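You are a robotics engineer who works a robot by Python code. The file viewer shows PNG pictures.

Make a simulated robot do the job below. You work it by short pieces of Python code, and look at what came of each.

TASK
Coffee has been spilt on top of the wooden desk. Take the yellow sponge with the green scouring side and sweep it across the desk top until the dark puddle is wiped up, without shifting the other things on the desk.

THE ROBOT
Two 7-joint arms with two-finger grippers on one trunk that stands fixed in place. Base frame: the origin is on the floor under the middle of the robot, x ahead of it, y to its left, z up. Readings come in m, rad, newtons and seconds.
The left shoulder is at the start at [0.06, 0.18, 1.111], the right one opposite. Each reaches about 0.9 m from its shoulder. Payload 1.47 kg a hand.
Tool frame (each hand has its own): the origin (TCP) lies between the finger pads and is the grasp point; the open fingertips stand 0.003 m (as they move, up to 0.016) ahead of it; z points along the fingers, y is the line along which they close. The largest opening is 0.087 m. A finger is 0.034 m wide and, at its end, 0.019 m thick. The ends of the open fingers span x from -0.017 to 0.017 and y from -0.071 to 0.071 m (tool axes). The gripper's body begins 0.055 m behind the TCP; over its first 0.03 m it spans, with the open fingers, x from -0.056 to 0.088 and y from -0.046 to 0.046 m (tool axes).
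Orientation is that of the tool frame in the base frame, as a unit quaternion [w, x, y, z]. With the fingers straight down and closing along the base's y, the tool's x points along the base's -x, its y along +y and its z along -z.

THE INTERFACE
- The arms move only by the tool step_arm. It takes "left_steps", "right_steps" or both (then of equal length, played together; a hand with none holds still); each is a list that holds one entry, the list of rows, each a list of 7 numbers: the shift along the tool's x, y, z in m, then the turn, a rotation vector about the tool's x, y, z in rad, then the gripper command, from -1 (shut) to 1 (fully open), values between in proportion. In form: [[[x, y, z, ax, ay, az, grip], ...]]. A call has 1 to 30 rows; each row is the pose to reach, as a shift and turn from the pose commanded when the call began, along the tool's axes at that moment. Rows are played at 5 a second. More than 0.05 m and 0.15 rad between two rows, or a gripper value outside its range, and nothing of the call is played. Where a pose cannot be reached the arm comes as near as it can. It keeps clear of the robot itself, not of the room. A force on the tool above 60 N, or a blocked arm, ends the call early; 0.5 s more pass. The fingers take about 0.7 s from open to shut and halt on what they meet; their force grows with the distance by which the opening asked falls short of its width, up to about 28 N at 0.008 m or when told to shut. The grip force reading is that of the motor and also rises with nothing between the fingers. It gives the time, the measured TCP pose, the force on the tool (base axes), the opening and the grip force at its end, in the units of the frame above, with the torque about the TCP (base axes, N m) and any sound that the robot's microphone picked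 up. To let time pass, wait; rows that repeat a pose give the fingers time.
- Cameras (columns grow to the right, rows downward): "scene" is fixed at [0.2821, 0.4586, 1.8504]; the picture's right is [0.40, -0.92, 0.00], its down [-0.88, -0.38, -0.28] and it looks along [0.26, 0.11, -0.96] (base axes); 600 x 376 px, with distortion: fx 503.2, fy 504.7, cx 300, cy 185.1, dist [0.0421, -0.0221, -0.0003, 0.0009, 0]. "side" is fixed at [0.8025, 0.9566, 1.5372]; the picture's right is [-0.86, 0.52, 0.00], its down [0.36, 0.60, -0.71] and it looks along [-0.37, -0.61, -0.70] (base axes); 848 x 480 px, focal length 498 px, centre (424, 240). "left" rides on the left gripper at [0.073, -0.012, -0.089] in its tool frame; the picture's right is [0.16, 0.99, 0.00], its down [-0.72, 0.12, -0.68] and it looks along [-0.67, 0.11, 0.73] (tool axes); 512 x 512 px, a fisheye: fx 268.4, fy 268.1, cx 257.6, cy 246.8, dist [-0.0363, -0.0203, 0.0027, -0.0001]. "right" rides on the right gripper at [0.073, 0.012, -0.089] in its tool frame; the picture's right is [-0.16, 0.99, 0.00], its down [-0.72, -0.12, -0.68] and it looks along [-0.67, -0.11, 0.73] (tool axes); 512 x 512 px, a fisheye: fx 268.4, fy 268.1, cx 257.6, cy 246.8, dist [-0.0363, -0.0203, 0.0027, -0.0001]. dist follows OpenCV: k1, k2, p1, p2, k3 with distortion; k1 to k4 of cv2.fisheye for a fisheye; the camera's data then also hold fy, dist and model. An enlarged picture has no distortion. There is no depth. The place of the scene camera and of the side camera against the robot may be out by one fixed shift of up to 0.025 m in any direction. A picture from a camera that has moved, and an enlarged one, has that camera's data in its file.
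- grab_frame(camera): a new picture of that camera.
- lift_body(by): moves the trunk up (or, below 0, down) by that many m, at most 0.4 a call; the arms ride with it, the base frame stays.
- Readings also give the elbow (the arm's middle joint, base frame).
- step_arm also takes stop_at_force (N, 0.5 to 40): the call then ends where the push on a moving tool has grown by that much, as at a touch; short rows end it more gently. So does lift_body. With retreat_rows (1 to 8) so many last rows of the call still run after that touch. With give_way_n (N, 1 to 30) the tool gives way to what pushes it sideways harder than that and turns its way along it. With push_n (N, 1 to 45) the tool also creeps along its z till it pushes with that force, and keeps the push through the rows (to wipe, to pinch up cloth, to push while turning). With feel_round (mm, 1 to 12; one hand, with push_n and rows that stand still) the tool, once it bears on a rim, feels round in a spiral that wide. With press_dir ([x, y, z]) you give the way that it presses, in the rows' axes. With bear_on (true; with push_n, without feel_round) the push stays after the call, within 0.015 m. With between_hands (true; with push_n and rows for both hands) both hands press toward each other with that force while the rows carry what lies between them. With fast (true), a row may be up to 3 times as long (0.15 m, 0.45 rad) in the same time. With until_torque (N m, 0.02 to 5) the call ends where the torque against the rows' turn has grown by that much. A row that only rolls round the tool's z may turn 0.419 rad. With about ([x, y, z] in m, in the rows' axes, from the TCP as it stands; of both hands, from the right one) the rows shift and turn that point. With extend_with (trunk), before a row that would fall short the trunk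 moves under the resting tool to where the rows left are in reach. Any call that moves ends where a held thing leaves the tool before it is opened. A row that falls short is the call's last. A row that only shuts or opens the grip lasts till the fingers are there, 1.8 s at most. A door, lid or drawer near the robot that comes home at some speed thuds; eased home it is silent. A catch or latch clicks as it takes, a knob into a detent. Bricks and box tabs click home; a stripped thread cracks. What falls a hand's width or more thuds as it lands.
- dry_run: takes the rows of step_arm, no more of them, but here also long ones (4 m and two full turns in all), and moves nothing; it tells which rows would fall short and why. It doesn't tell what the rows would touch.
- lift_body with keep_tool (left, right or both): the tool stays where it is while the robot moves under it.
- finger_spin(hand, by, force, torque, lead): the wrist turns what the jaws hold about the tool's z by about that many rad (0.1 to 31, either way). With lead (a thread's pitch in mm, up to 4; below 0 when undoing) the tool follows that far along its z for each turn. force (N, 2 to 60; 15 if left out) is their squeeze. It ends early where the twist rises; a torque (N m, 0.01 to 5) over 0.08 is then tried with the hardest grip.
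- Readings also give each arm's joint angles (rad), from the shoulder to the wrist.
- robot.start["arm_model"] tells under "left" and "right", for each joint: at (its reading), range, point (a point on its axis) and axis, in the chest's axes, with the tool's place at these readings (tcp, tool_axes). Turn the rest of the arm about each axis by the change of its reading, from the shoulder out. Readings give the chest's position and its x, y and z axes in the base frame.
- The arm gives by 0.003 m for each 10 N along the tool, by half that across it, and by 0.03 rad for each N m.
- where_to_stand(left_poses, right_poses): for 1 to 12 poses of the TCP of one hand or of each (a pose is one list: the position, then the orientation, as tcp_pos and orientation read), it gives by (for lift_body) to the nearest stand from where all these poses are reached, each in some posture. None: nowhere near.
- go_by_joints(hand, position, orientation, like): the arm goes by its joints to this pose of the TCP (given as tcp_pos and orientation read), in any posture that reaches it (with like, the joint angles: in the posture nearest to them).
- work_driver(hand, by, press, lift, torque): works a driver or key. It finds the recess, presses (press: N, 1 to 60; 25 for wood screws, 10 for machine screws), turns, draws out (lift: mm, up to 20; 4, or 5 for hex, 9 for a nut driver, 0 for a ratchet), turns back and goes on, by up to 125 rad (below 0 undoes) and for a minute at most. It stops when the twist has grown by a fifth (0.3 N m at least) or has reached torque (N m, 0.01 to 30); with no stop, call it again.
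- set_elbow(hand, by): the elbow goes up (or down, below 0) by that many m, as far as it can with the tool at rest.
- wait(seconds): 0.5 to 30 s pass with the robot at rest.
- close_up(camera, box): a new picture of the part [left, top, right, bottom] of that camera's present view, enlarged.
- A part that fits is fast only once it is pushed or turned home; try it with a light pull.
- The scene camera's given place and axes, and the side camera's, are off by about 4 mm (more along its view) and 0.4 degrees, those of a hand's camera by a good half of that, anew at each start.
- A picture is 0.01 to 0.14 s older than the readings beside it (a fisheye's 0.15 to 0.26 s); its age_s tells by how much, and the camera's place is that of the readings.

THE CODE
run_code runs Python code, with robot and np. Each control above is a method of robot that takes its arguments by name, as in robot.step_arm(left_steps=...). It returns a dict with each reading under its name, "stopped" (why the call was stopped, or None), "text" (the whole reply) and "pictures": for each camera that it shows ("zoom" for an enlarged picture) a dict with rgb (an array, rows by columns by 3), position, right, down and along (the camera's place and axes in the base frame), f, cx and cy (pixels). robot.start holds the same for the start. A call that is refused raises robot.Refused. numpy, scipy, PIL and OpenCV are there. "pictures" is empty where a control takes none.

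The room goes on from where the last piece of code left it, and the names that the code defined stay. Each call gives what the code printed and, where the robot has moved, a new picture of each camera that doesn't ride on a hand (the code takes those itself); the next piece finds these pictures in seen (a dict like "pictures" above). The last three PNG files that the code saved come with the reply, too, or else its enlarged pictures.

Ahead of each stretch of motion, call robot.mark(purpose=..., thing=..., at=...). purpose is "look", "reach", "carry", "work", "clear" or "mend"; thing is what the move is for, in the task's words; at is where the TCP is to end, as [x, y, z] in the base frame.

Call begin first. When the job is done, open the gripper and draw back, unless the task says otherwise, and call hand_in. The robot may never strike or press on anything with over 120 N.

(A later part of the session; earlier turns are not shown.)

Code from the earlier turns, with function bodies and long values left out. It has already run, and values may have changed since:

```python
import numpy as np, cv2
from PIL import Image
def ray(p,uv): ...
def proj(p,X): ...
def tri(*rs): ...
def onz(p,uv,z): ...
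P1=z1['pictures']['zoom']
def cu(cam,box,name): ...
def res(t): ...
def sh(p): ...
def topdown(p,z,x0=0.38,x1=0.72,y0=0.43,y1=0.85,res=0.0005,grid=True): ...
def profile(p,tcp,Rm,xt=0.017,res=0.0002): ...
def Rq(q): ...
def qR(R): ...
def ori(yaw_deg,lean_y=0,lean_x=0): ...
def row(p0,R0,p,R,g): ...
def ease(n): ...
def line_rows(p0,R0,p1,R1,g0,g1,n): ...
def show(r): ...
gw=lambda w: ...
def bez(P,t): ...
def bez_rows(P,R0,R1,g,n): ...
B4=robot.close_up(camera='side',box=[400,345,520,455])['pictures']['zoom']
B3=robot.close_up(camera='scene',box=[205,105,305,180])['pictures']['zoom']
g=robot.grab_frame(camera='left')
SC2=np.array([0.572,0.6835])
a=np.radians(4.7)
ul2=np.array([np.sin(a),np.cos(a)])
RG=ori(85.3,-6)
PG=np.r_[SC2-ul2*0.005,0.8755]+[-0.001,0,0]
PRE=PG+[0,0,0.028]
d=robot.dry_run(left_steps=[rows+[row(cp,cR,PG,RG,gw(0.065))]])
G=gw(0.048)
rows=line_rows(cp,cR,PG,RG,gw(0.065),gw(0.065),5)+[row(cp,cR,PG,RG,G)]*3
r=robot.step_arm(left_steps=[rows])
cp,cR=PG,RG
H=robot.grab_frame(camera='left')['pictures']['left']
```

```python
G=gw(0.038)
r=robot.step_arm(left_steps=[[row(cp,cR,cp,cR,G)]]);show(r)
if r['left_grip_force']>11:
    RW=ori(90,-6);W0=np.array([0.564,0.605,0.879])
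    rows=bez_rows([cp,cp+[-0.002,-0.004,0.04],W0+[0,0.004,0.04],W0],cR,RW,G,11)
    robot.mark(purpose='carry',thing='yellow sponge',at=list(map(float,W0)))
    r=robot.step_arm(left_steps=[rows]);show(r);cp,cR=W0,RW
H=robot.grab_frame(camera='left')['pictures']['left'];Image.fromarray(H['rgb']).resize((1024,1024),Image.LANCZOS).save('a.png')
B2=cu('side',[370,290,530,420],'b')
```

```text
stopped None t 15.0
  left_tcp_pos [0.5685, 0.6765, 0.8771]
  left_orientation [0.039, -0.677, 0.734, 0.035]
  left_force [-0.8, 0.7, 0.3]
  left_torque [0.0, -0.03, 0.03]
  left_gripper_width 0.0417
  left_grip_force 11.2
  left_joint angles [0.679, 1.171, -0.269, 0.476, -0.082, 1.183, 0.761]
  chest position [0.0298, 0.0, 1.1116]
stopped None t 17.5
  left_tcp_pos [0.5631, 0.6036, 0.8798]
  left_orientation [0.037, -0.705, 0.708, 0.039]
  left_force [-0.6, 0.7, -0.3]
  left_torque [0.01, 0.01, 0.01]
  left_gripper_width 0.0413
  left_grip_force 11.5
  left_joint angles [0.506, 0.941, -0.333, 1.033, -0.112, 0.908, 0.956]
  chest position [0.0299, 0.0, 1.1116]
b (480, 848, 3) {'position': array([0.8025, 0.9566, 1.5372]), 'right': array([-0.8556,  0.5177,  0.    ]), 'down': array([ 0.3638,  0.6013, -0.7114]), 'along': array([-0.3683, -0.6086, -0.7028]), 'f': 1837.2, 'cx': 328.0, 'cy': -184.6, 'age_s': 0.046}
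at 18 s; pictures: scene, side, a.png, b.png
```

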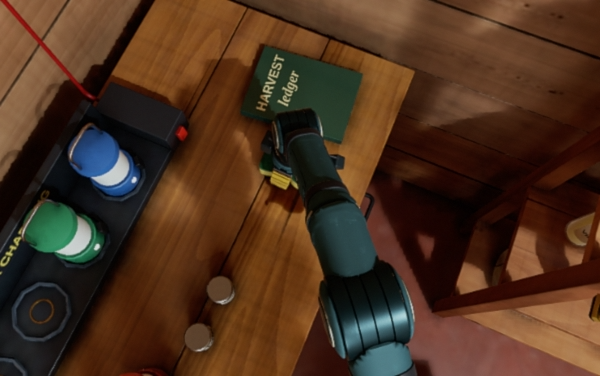

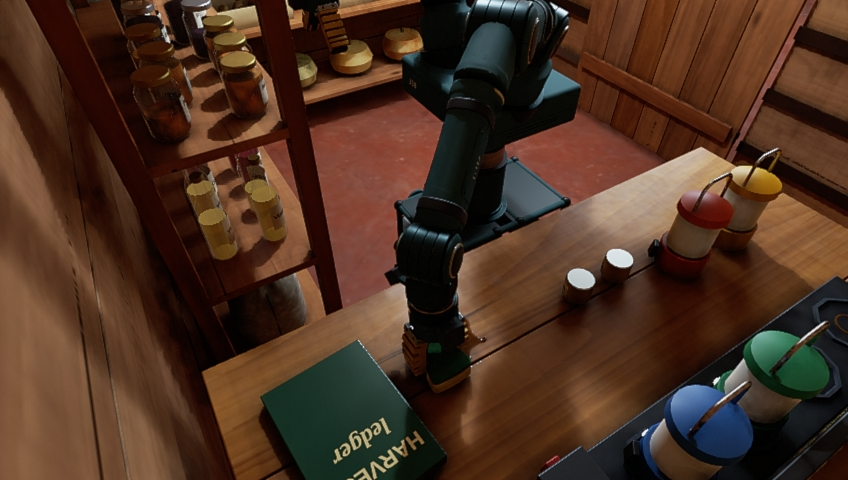

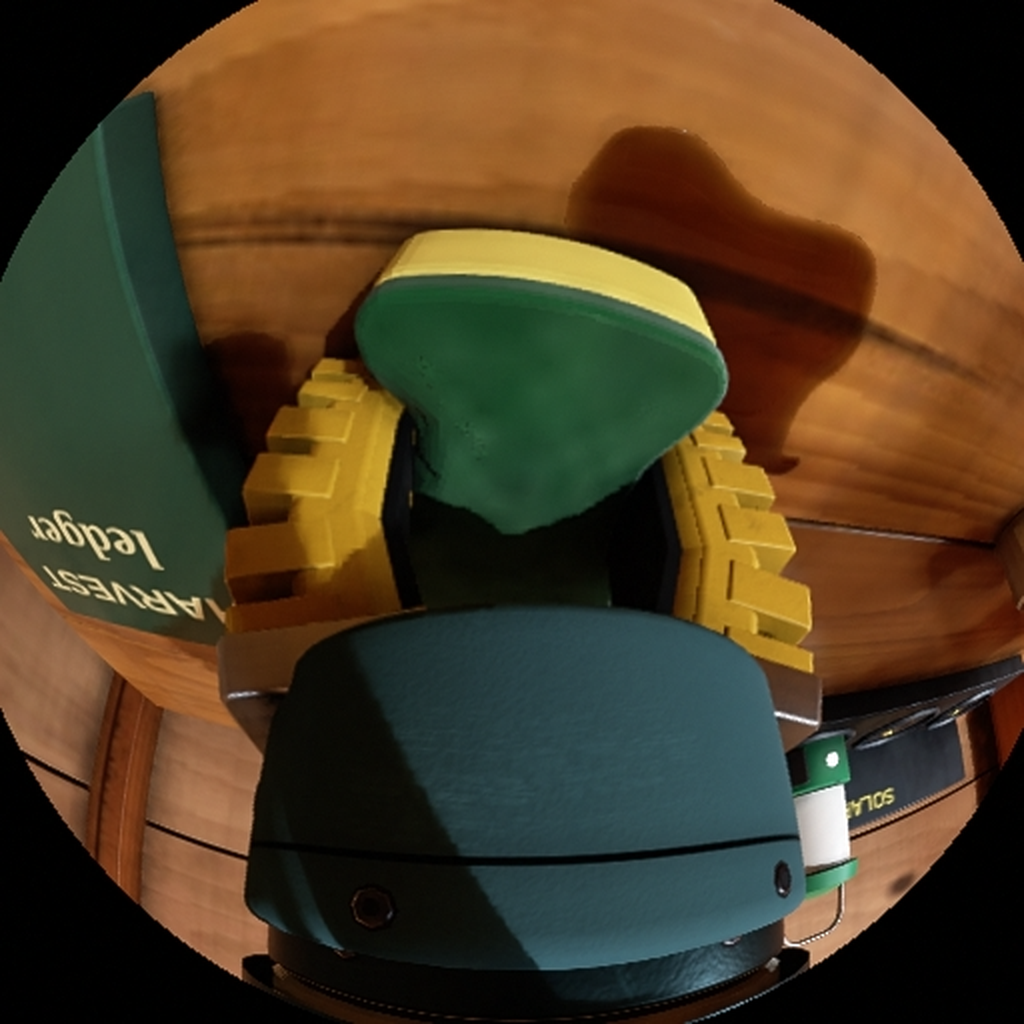

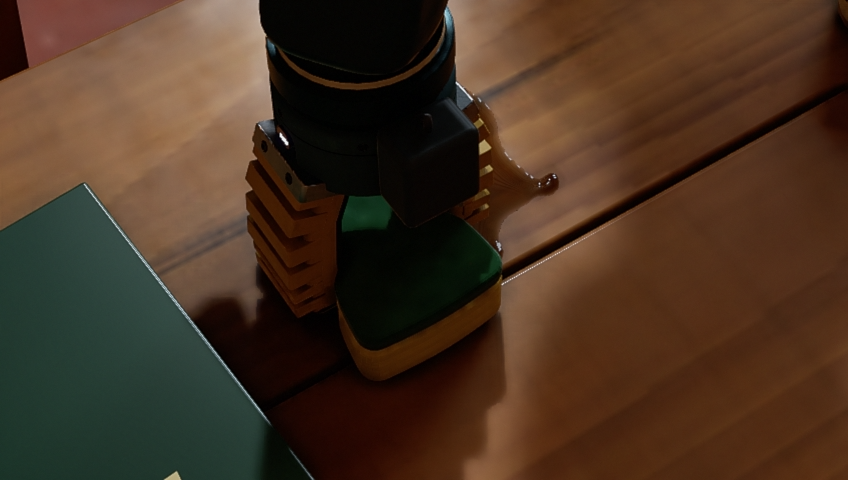

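```python
from scipy.interpolate import splprep, splev
def path_pts(way,n):
    way=np.array(way,float)
    P=way
    for _ in range(4):
        Q=[P[0]]
        for a,b in zip(P[:-1],P[1:]): Q+=[0.75*a+0.25*b,0.25*a+0.75*b]
        P=np.array(Q+[P[-1]])
    s=np.r_[0,np.cumsum(np.linalg.norm(np.diff(P,axis=0),axis=1))]
    v=np.minimum(1,np.minimum(np.arange(1,n+1),np.arange(n,0,-1))/3);u=np.cumsum(v)/v.sum()*s[-1]
    return np.stack([np.interp(u,s,P[:,i]) for i in range(P.shape[1])],1)
def wipe(way,n,push,hold=0):
    global cp,r
    pts=path_pts([cp[:2]]+way,n)
    rows=[row(cp,cR,cp,cR,G)]*hold+[row(cp,cR,np.r_[p,cp[2]],cR,G) for p in pts]
    robot.mark(purpose='work',thing='coffee puddle on the desk',at=[float(way[-1][0]),float(way[-1][1]),0.875])
    r=robot.step_arm(left_steps=[rows],push_n=push,press_dir=list(map(float,cR.inv().apply([0,0,-1]))));print(r['text'])
    cp=np.r_[pts[-1],r['left_tcp_pos'][2]]
def look():
    global H,B2
    H=robot.grab_frame(camera='left')['pictures']['left'];Image.fromarray(H['rgb']).resize((1024,1024),Image.LANCZOS).save('a.png')
    B2=cu('side',[380,270,540,410],'b')
wipe([[0.48,0.603],[0.455,0.603],[0.455,0.558],[0.48,0.558],[0.572,0.558]],27,4,hold=3)
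look()
```

```text
time: 23.9
left_tcp_pos: [0.5709, 0.5568, 0.8767]
left_orientation: [0.037, -0.704, 0.708, 0.039]
left_force: [-1.7, 1.2, 1.9]
left_torque: [0.01, 0.04, -0.06]
left_gripper_width: 0.0418
left_grip_force: 12.0
left_joint angles: [0.4, 0.908, -0.379, 1.173, -0.108, 0.833, 1.026]
left_elbow: [0.3399, 0.3722, 1.2504]
right_tcp_pos: [0.4631, 0.0389, 1.1287]
right_orientation: [-0.001, 0.0, 1.0, 0.0]
right_force: [0.5, 0.2, 0.6]
right_torque: [0.0, 0.01, -0.02]
right_gripper_width: 0.0869
right_grip_force: 0.0
right_joint angles: [-0.677, 0.49, -0.096, 1.759, -0.274, 1.107, 0.738]
right_elbow: [0.2227, -0.1686, 1.4364]
left joints allow a turn about the tool's z of: [4.538, -2.443]
trunk travel left (down, up): [-0.11, 0.12]
chest position: [0.0295, 0.0, 1.1116]
chest axes: [[1.0, 0.0, 0.0003], [0.0, 1.0, 0.0001], [-0.0003, -0.0001, 1.0]]
b (480, 848, 3) {'position': array([0.8025, 0.9566, 1.5372]), 'right': array([-0.8556,  0.5177,  0.    ]), 'down': array([ 0.3638,  0.6013, -0.7114]), 'along': array([-0.3683, -0.6086, -0.7028]), 'f': 1706.0, 'cx': 300.6, 'cy': -102.9, 'age_s': 0.026}
at 24 s; pictures: scene, side, a.png, b.png
```

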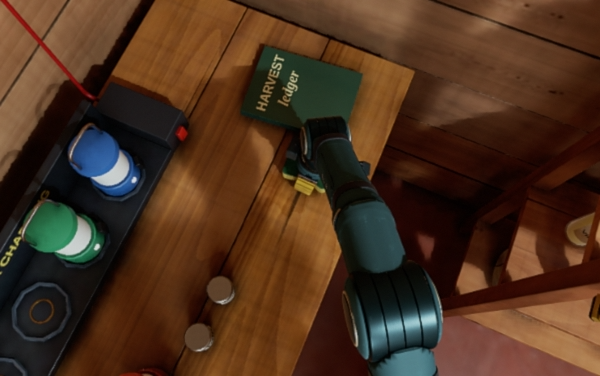

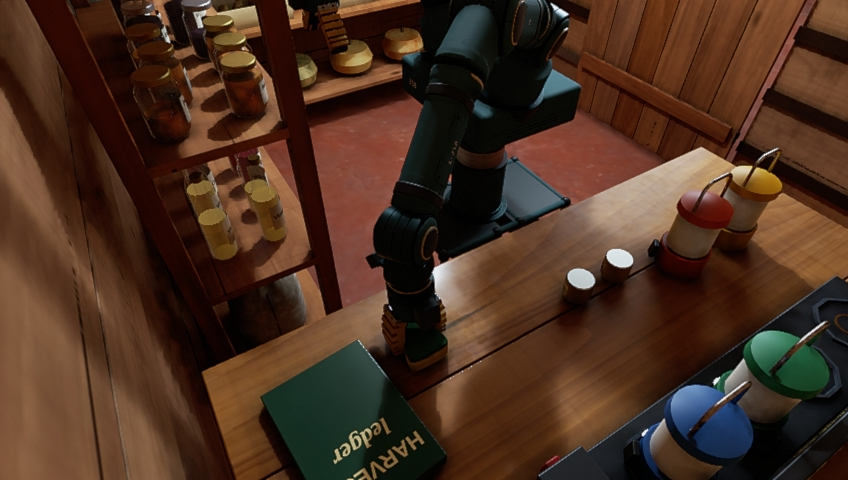

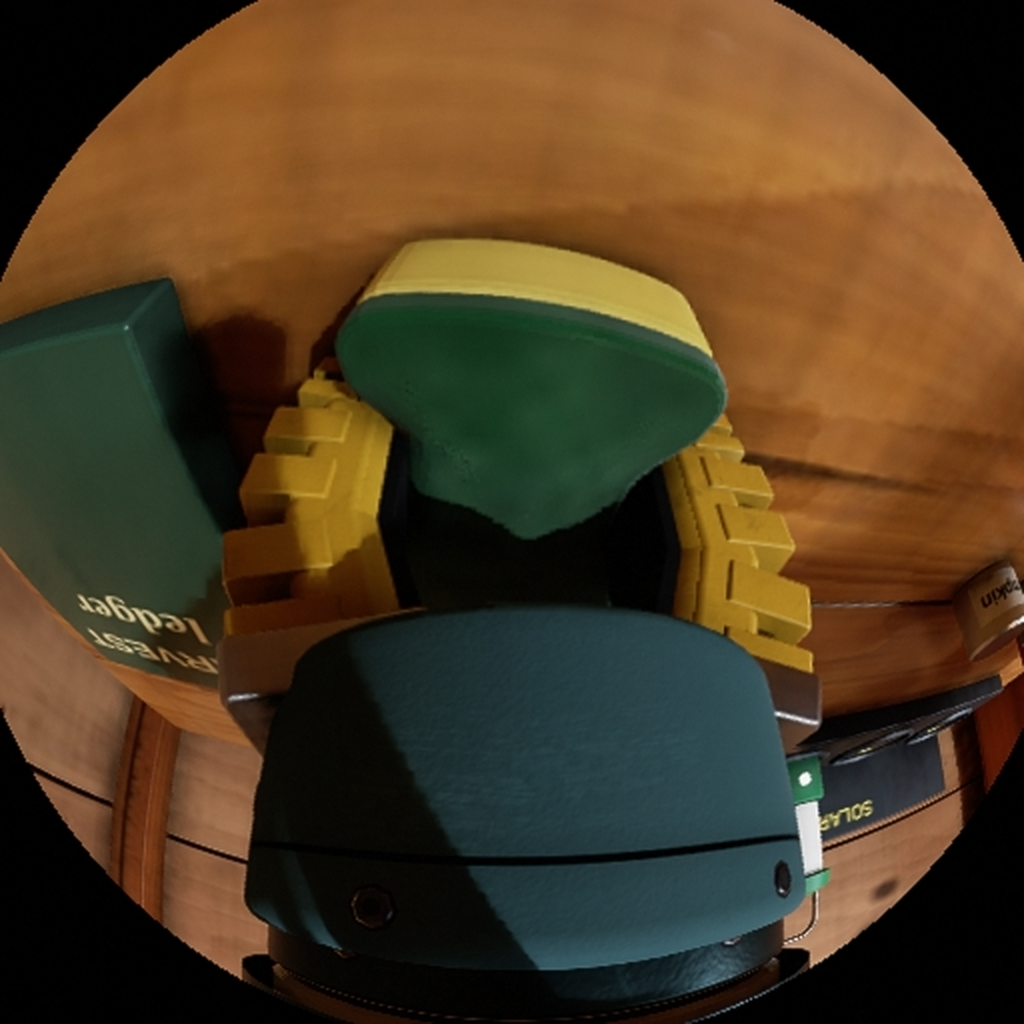

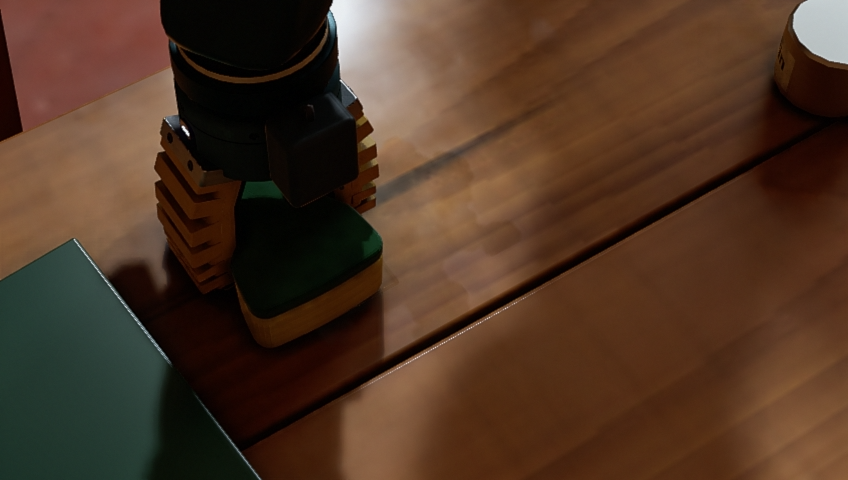

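```python
def enh(im,lo=2,hi=98):
    a=im.astype(float);l=np.percentile(a,lo,axis=(0,1));h=np.percentile(a,hi,axis=(0,1))
    return np.clip((a-l)/(h-l)*255,0,255).astype(np.uint8)
C1=robot.close_up(camera='scene',box=[240,150,340,225])['pictures']['zoom']
C2=robot.close_up(camera='side',box=[400,295,520,375])['pictures']['zoom']
C3=robot.close_up(camera='left',box=[340,170,470,310])['pictures']['zoom']
Image.fromarray(enh(C1['rgb'])).resize((1200,754),Image.LANCZOS).save('a.png')
Image.fromarray(enh(C2['rgb'])).resize((1272,720),Image.LANCZOS).save('b.png')
Image.fromarray(enh(C3['rgb'])).resize((1024,1024),Image.LANCZOS).save('c.png')
```

```text
at 24 s; pictures: a.png, b.png, c.png
```

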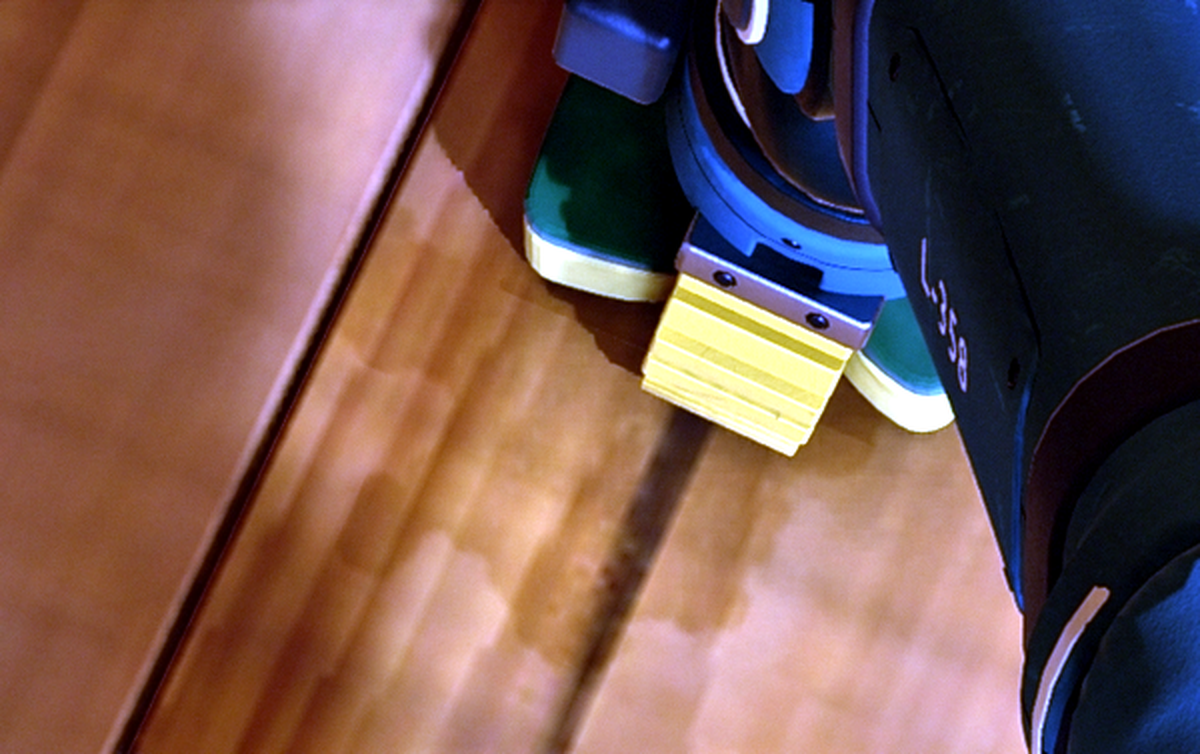

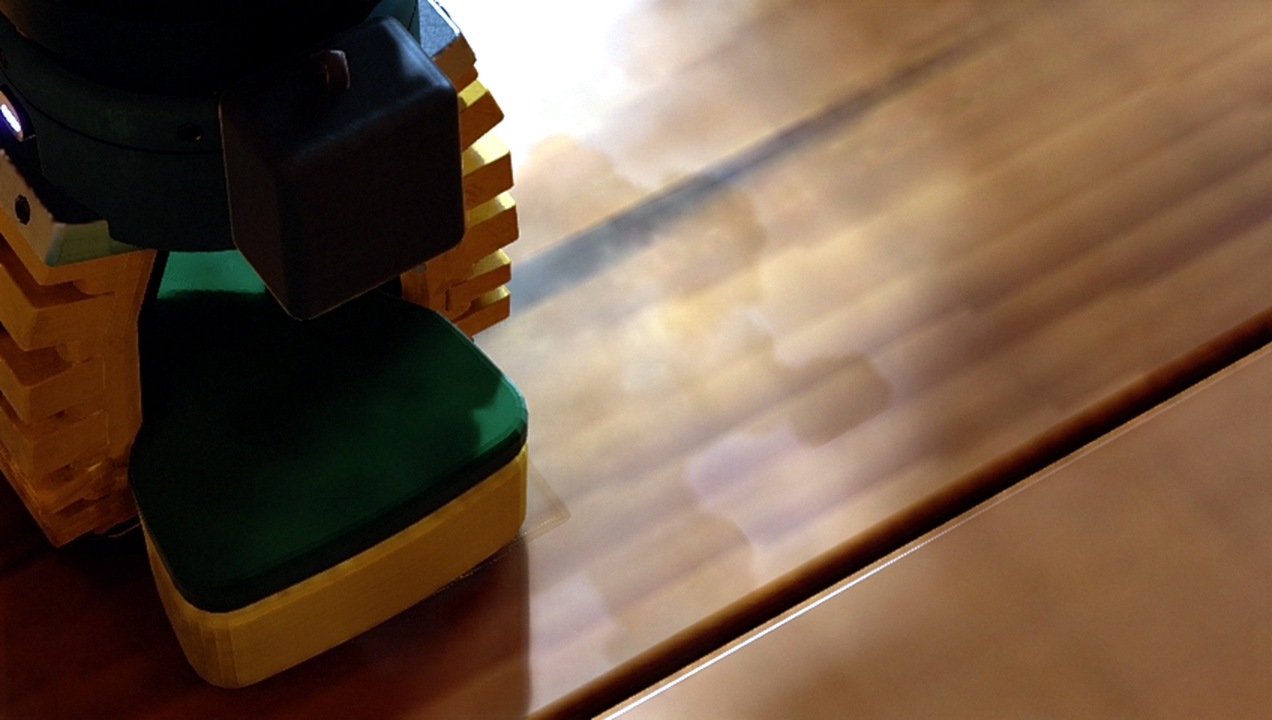

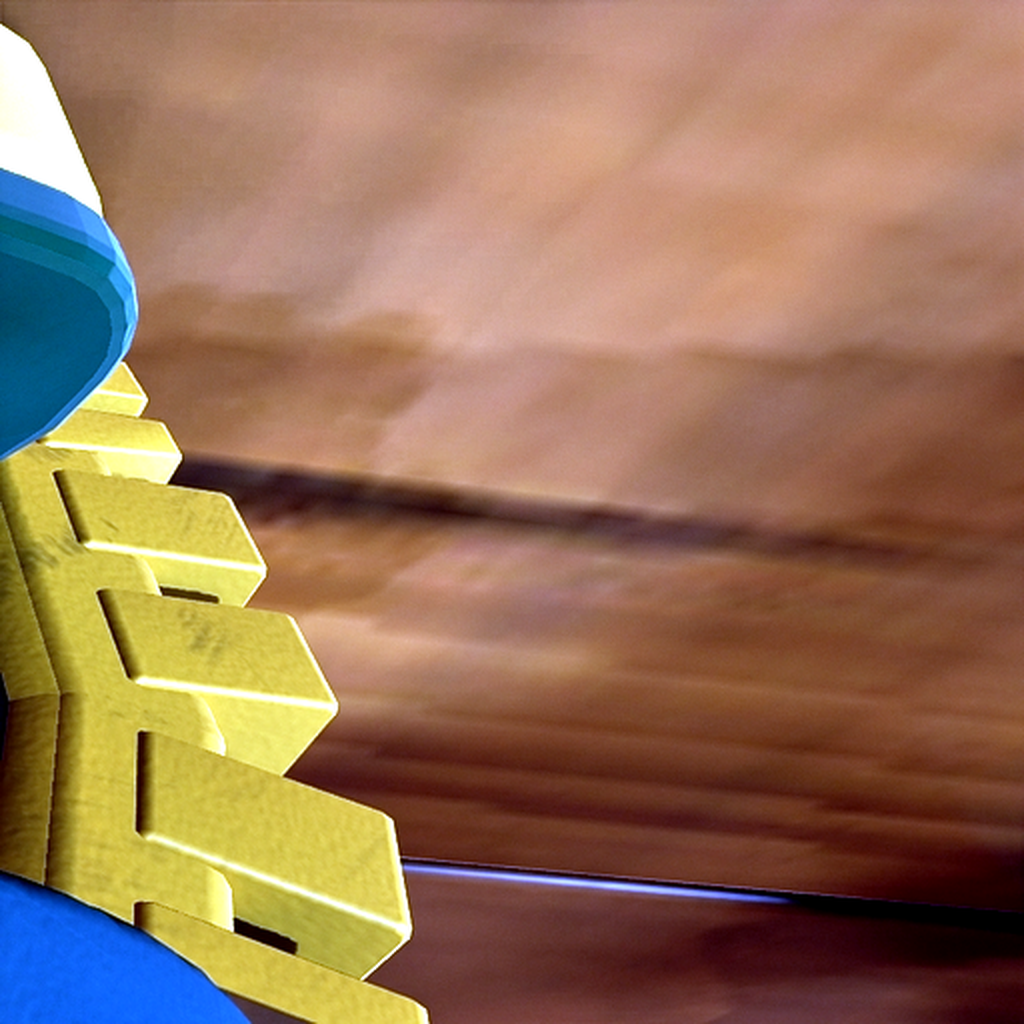

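```python
wipe([[0.475,0.560],[0.45,0.560],[0.45,0.606],[0.475,0.606],[0.576,0.606]],30,5)
look()
C1=robot.close_up(camera='scene',box=[240,150,340,225])['pictures']['zoom']
Image.fromarray(enh(C1['rgb'])).resize((1200,754),Image.LANCZOS).save('c.png')
```

```text
time: 30.3
left_tcp_pos: [0.5745, 0.606, 0.8766]
left_orientation: [0.036, -0.705, 0.707, 0.039]
left_force: [-1.9, 0.2, 2.0]
left_torque: [-0.04, -0.04, -0.04]
left_gripper_width: 0.0418
left_grip_force: 12.6
left_joint angles: [0.496, 0.991, -0.365, 0.948, -0.07, 0.951, 0.942]
left_elbow: [0.339, 0.3925, 1.2164]
right_tcp_pos: [0.463, 0.0386, 1.1287]
right_orientation: [-0.001, 0.0, 1.0, 0.0]
right_force: [0.0, -1.0, 0.3]
right_torque: [-0.03, 0.03, -0.01]
right_gripper_width: 0.0869
right_grip_force: 0.1
right_joint angles: [-0.677, 0.49, -0.096, 1.759, -0.274, 1.107, 0.738]
right_elbow: [0.2227, -0.1686, 1.4364]
left joints allow a turn about the tool's z of: [4.363, -2.443]
trunk travel left (down, up): [-0.11, 0.12]
chest position: [0.0294, -0.0002, 1.1116]
chest axes: [[1.0, 0.0, 0.0004], [0.0, 1.0, 0.0002], [-0.0004, -0.0002, 1.0]]
b (480, 848, 3) {'position': array([0.8025, 0.9566, 1.5372]), 'right': array([-0.8556,  0.5177,  0.    ]), 'down': array([ 0.3638,  0.6013, -0.7114]), 'along': array([-0.3683, -0.6086, -0.7028]), 'f': 1706.0, 'cx': 300.6, 'cy': -102.9, 'age_s': 0.028}
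at 30 s; pictures: scene, side, a.png, b.png, c.png
```

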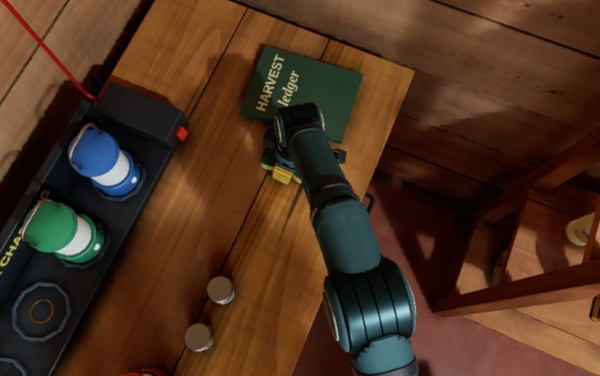

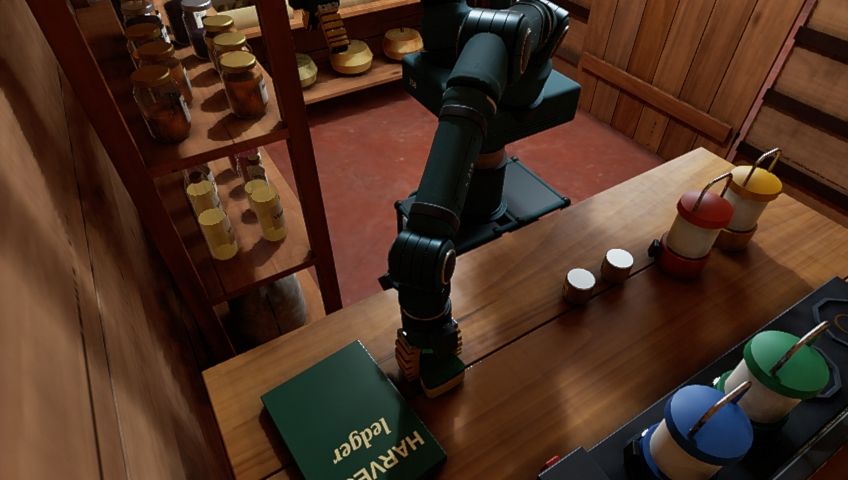

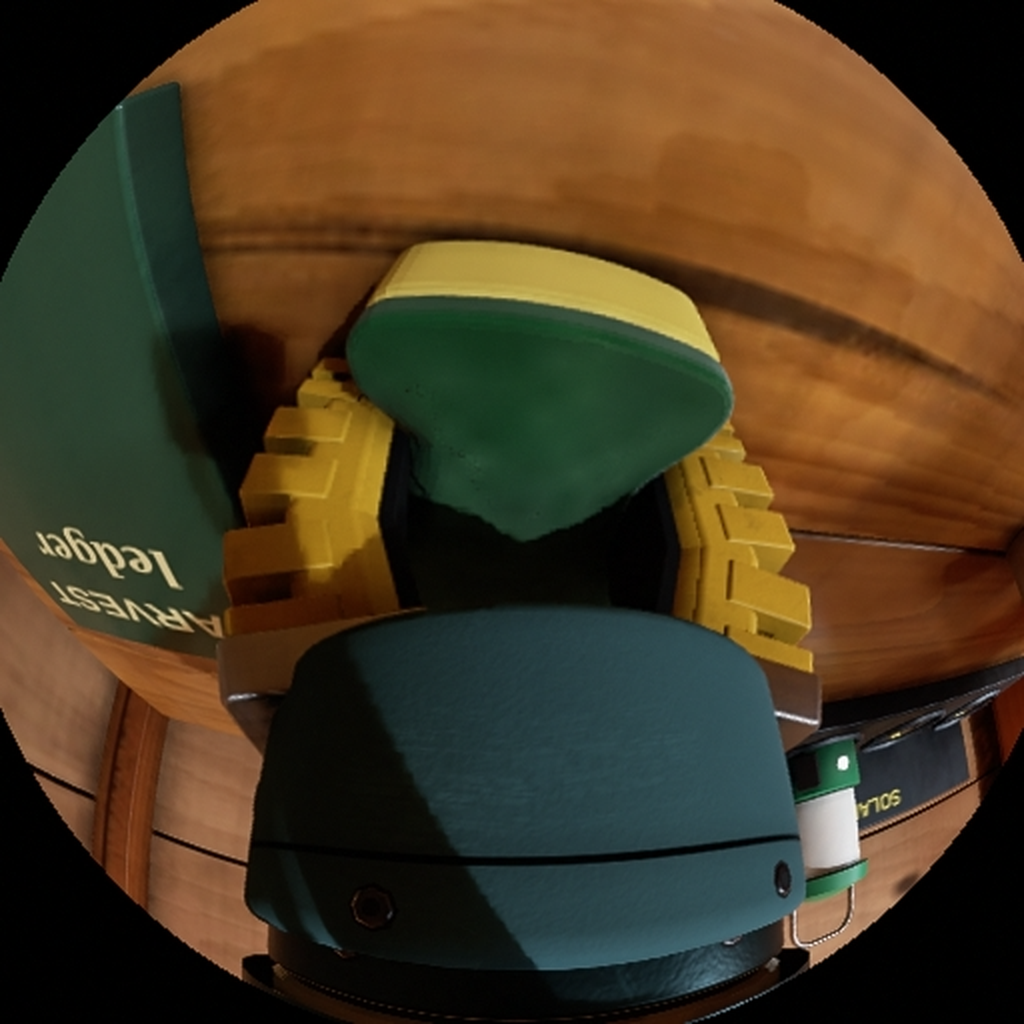

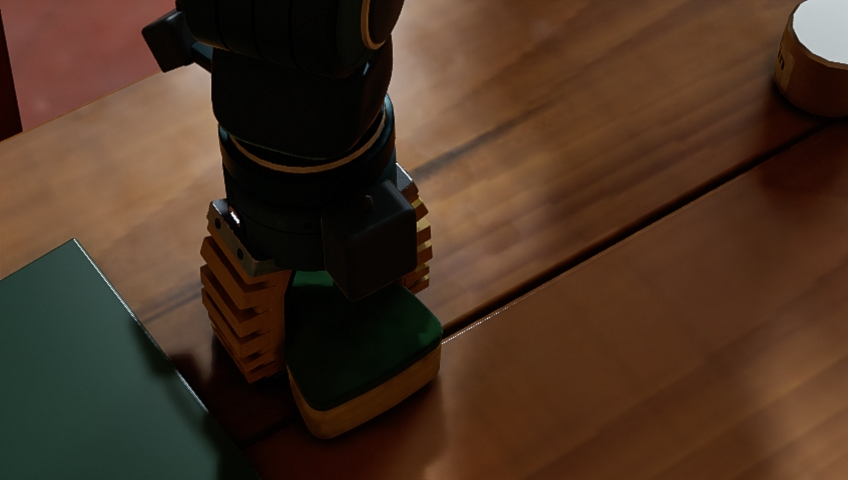

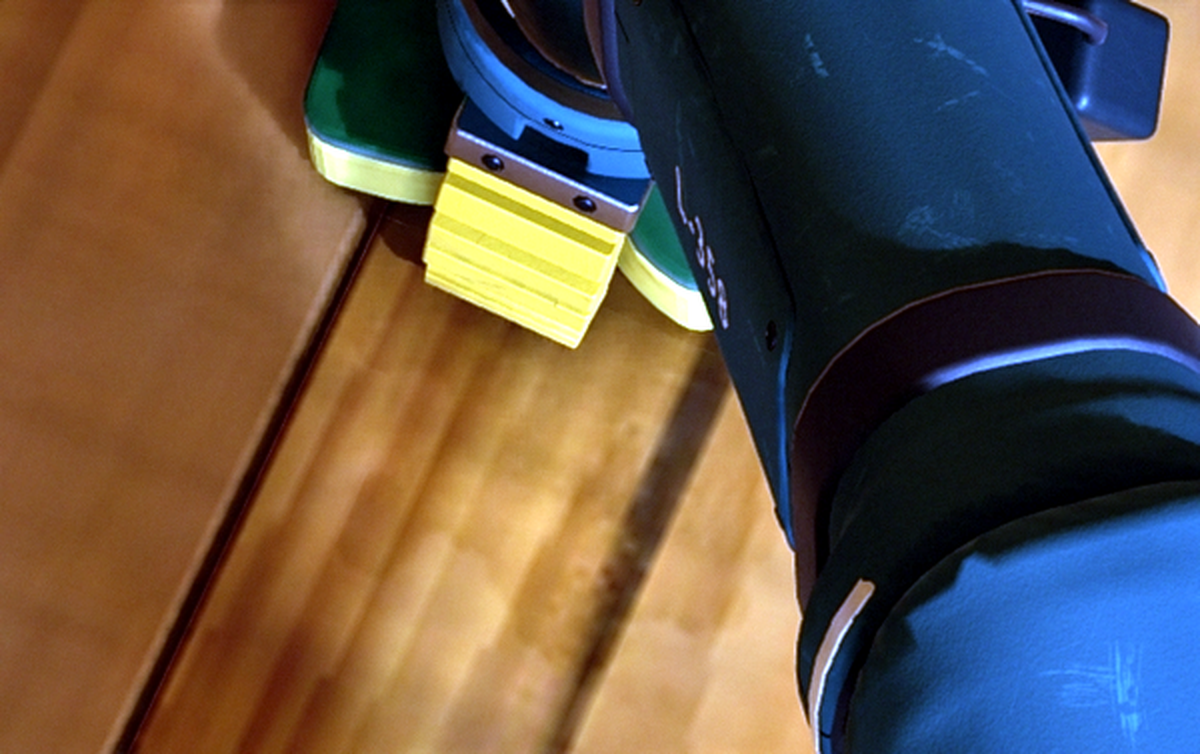

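```python
def film(p,x0=0.42,x1=0.66,y0=0.48,y1=0.70):
    im=topdown(p,0.855,x0,x1,y0,y1,0.0004,grid=False).astype(float)
    im=cv2.GaussianBlur(im,(0,0),2)
    q=(im[...,2]+1)/(im[...,0]+1);m=(im[...,0]>90)&(im[...,0]>1.2*im[...,1])
    c=np.median(q[m]);o=np.clip(128+(q/c-1)*600,0,255).astype(np.uint8);o[~m]=0
    return np.vstack([np.dstack([o]*3),topdown(p,0.855,x0,x1,y0,y1,0.0004)])
Image.fromarray(np.hstack([film(H),film(sh(C1)),film(sh(P1))])).save('a.png')
RR=cu('right',[440,130,512,230],'b')
```

```text
b (512, 512, 3) {'position': array([0.3891, 0.0494, 1.2179]), 'right': array([0.1605, 0.987 , 0.0003]), 'down': array([ 0.7229, -0.1177,  0.6809]), 'along': array([ 0.6722, -0.1091, -0.7323]), 'f': 247.6, 'cx': -19.3, 'cy': 530.9, 'age_s': 0.178}
at 30 s; pictures: a.png, b.png
```

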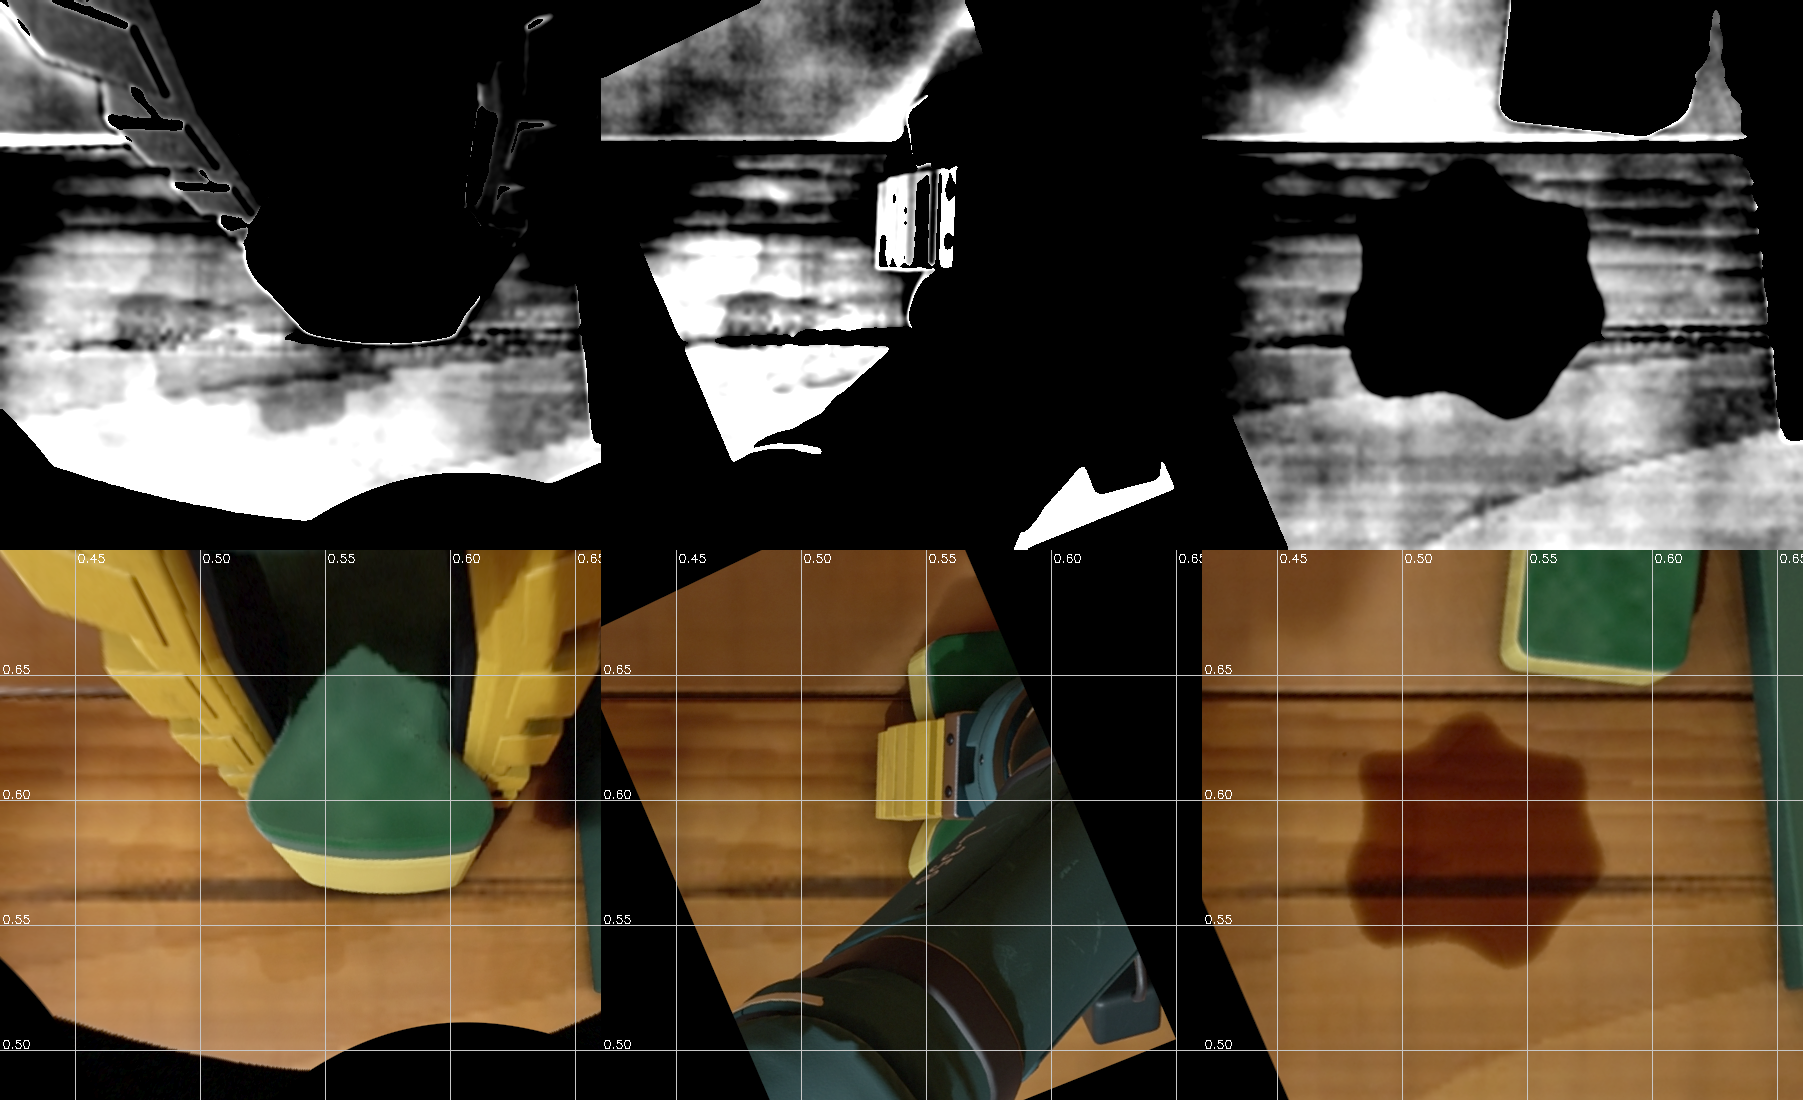

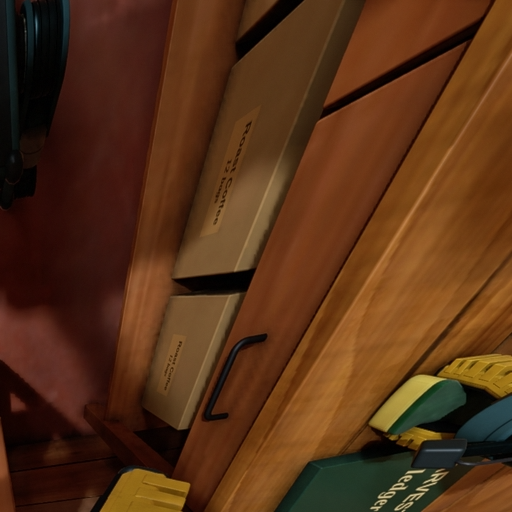

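```python
wipe([[0.584,0.59],[0.584,0.556],[0.56,0.556],[0.475,0.556],[0.448,0.556],[0.448,0.598],[0.475,0.598],[0.55,0.598],[0.57,0.615]],30,6)
look()
C1=robot.close_up(camera='scene',box=[240,150,340,225])['pictures']['zoom']
Image.fromarray(np.hstack([film(H),film(sh(C1))])).save('c.png')
```

```text
time: 36.9
left_tcp_pos: [0.5687, 0.6102, 0.8769]
left_orientation: [-0.035, 0.706, -0.706, -0.035]
left_force: [-1.7, -5.3, 6.0]
left_torque: [-0.16, 0.11, 0.07]
left_gripper_width: 0.0423
left_grip_force: 11.0
left_joint angles: [0.51, 0.991, -0.372, 0.941, -0.047, 0.953, 0.918]
left_elbow: [0.3382, 0.3965, 1.2131]
right_tcp_pos: [0.4624, 0.0385, 1.1296]
right_orientation: [-0.001, 0.0, 1.0, 0.001]
right_force: [-0.8, -0.1, 0.0]
right_torque: [0.03, 0.04, -0.01]
right_gripper_width: 0.0869
right_grip_force: 0.0
right_joint angles: [-0.677, 0.49, -0.096, 1.759, -0.274, 1.107, 0.738]
right_elbow: [0.2227, -0.1686, 1.4364]
left joints allow a turn about the tool's z of: [4.189, -2.443]
trunk travel left (down, up): [-0.11, 0.12]
chest position: [0.0296, -0.0009, 1.1127]
chest axes: [[1.0, 0.0, 0.0005], [0.0, 1.0, 0.0008], [-0.0005, -0.0008, 1.0]]
b (480, 848, 3) {'position': array([0.8025, 0.9566, 1.5372]), 'right': array([-0.8556,  0.5177,  0.    ]), 'down': array([ 0.3638,  0.6013, -0.7114]), 'along': array([-0.3683, -0.6086, -0.7028]), 'f': 1706.0, 'cx': 300.6, 'cy': -102.9, 'age_s': 0.041}
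at 37 s; pictures: scene, side, a.png, b.png, c.png
```

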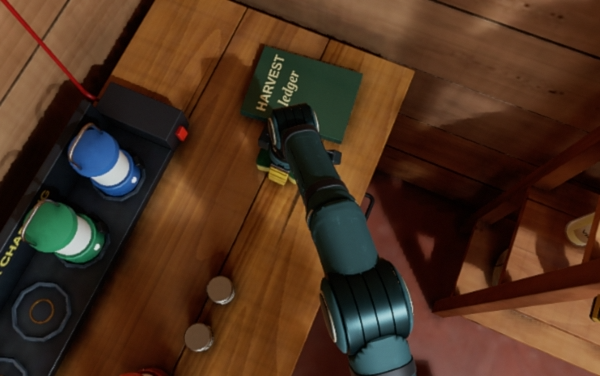

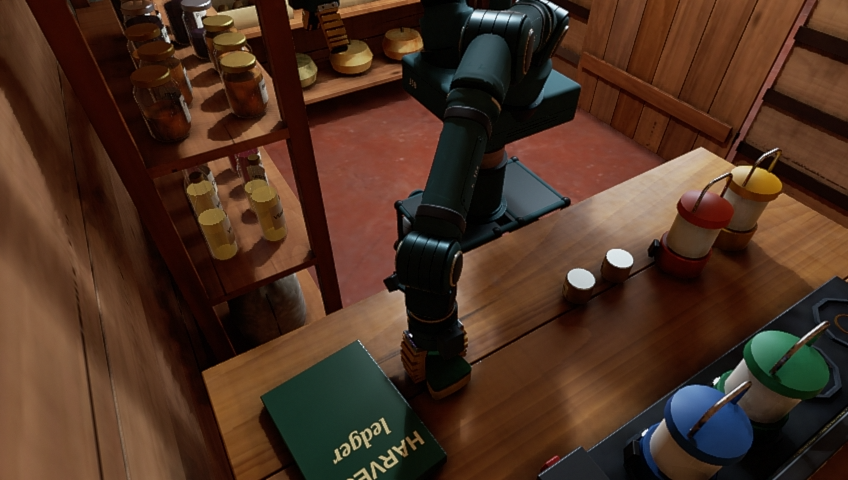

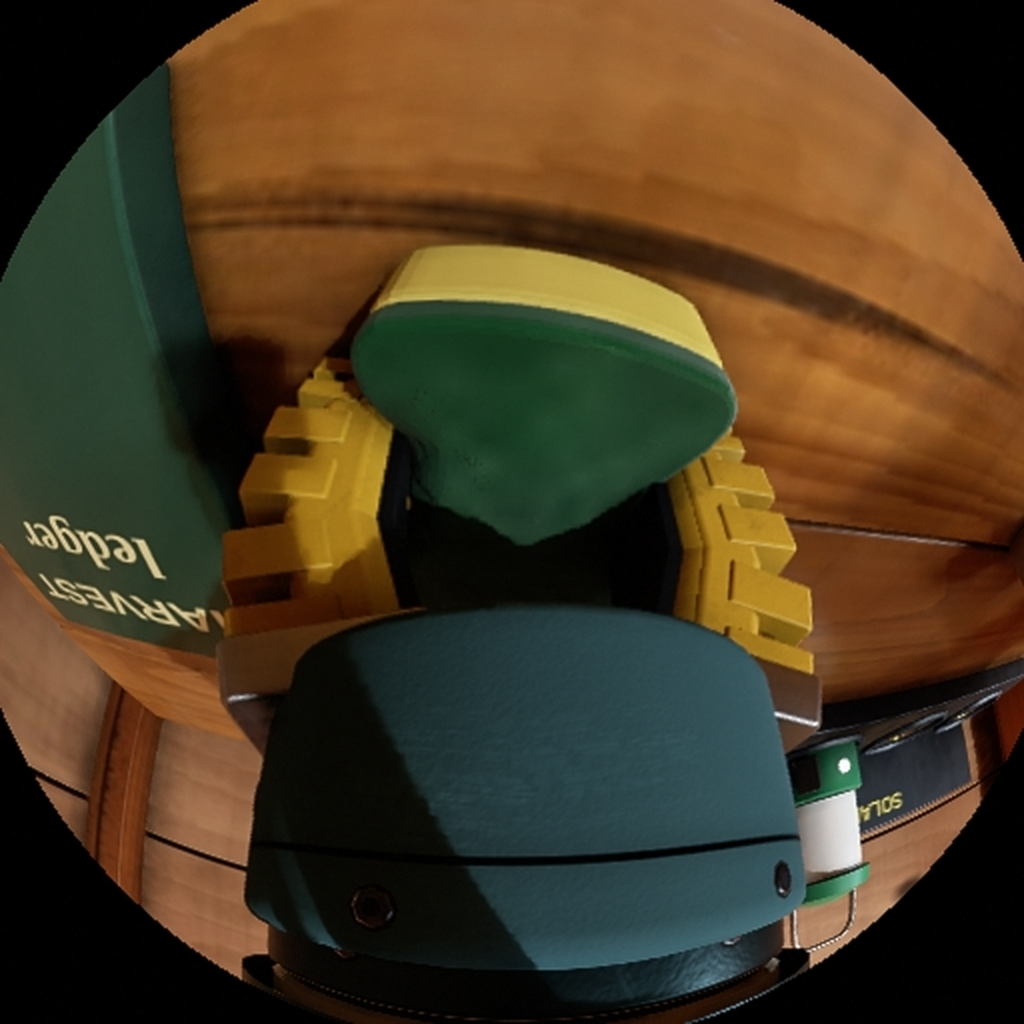

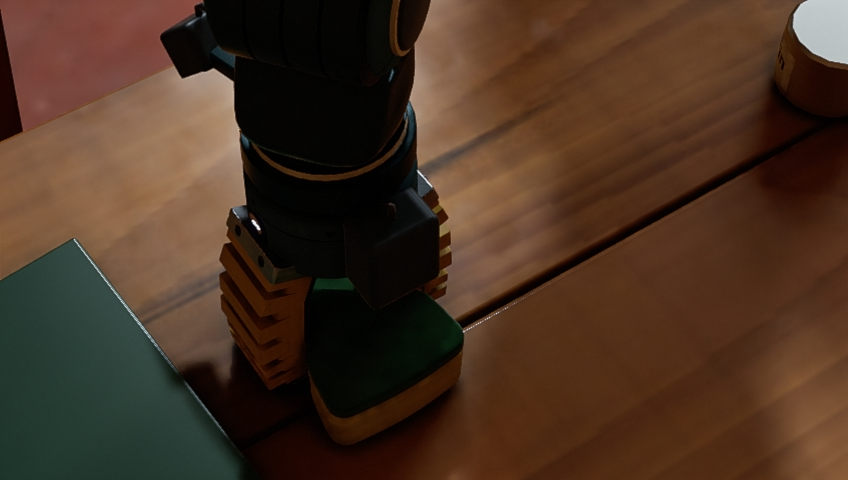

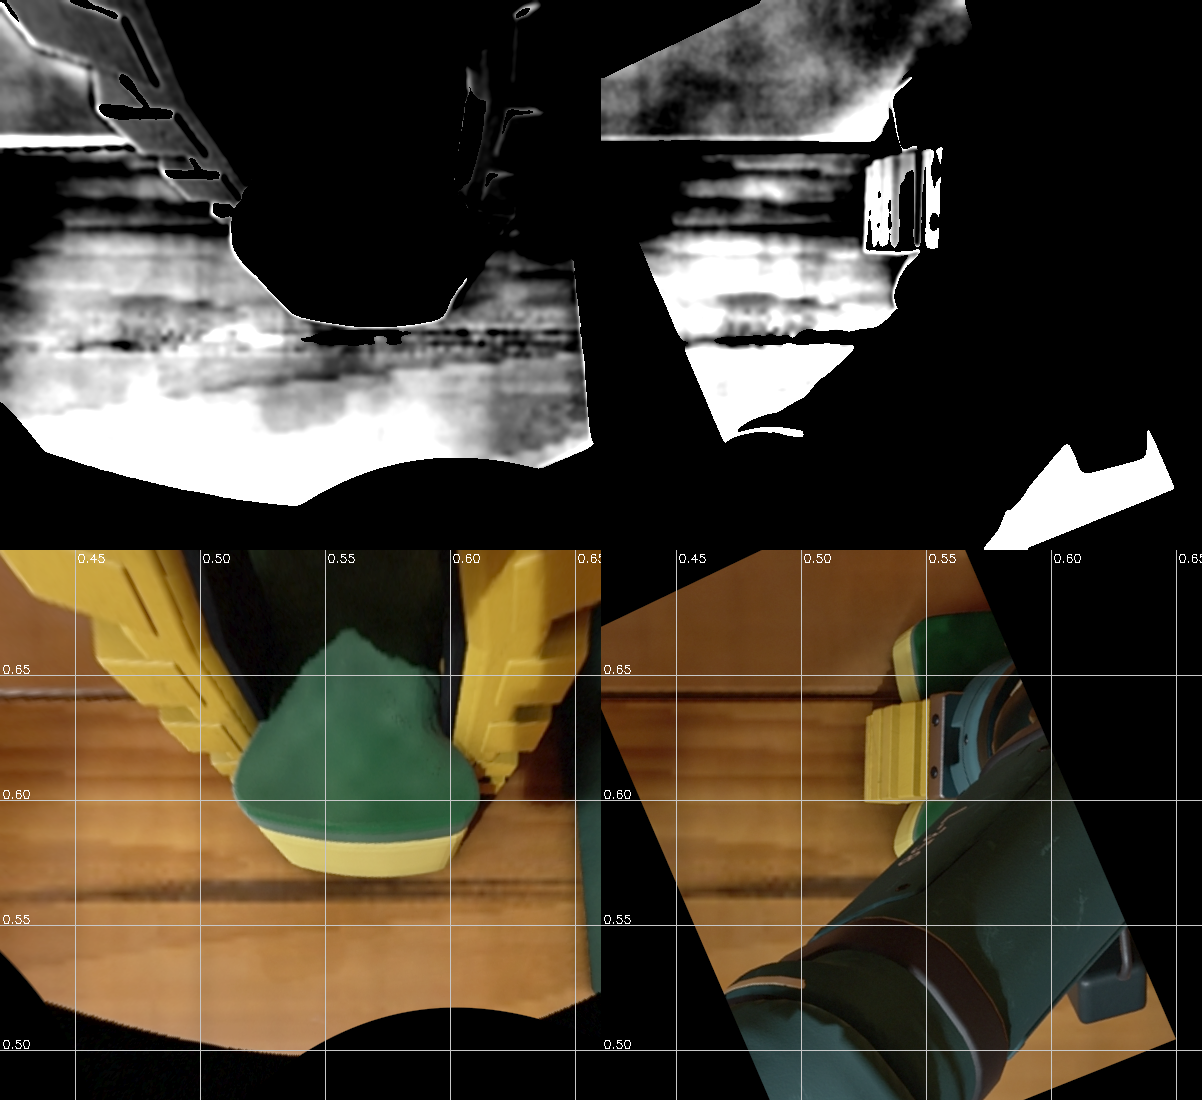

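```python
def samp(p,x,y,w=0.005,h=0.003):
    X,Y=np.meshgrid(np.linspace(x-w,x+w,15),np.linspace(y-h,y+h,9))
    uv=proj(p,np.stack([X.ravel(),Y.ravel(),np.full(X.size,0.855)],1)).astype(np.float32)
    return cv2.remap(p['rgb'],uv[:,:1].copy(),uv[:,1:].copy(),cv2.INTER_LINEAR).reshape(-1,3).mean(0).round(1)
for x in (0.50,0.515,0.532,0.548,0.568,0.58): print(x,samp(H,x,0.535),samp(sh(P1),x,0.535))
print('puddle',samp(sh(P1),0.53,0.585),'wood',samp(sh(P1),0.595,0.585))
Z=cu('left',[230,30,470,200],'a')
Image.fromarray(Z['rgb']).resize((1024,1024),Image.LANCZOS).save('a.png')
```

```text
0.5 [164.3 108.1  55.9] [127.8  81.   35.6]
0.515 [168.9 110.3  56.1] [131.8  82.8  36.1]
0.532 [156.6  96.8  42.3] [117.3  69.1  25.6]
0.548 [153.3  95.1  41.4] [96.4 50.7 15. ]
0.568 [156.2  99.   46.9] [126.8  78.8  33.7]
0.58 [157.7 100.4  48.9] [126.6  79.1  35.2]
puddle [56.6 10.5  1.3] wood [127.2  77.8  32.5]
a (512, 512, 3) {'position': array([0.5818, 0.5284, 0.9582]), 'right': array([-0.9877, -0.1555, -0.0159]), 'down': array([-0.1148,  0.6524,  0.7491]), 'along': array([-0.1062,  0.7418, -0.6622]), 'f': 223.9, 'cx': 31.6, 'cy': 480.0, 'age_s': 0.215}
at 37 s; pictures: a.png
```

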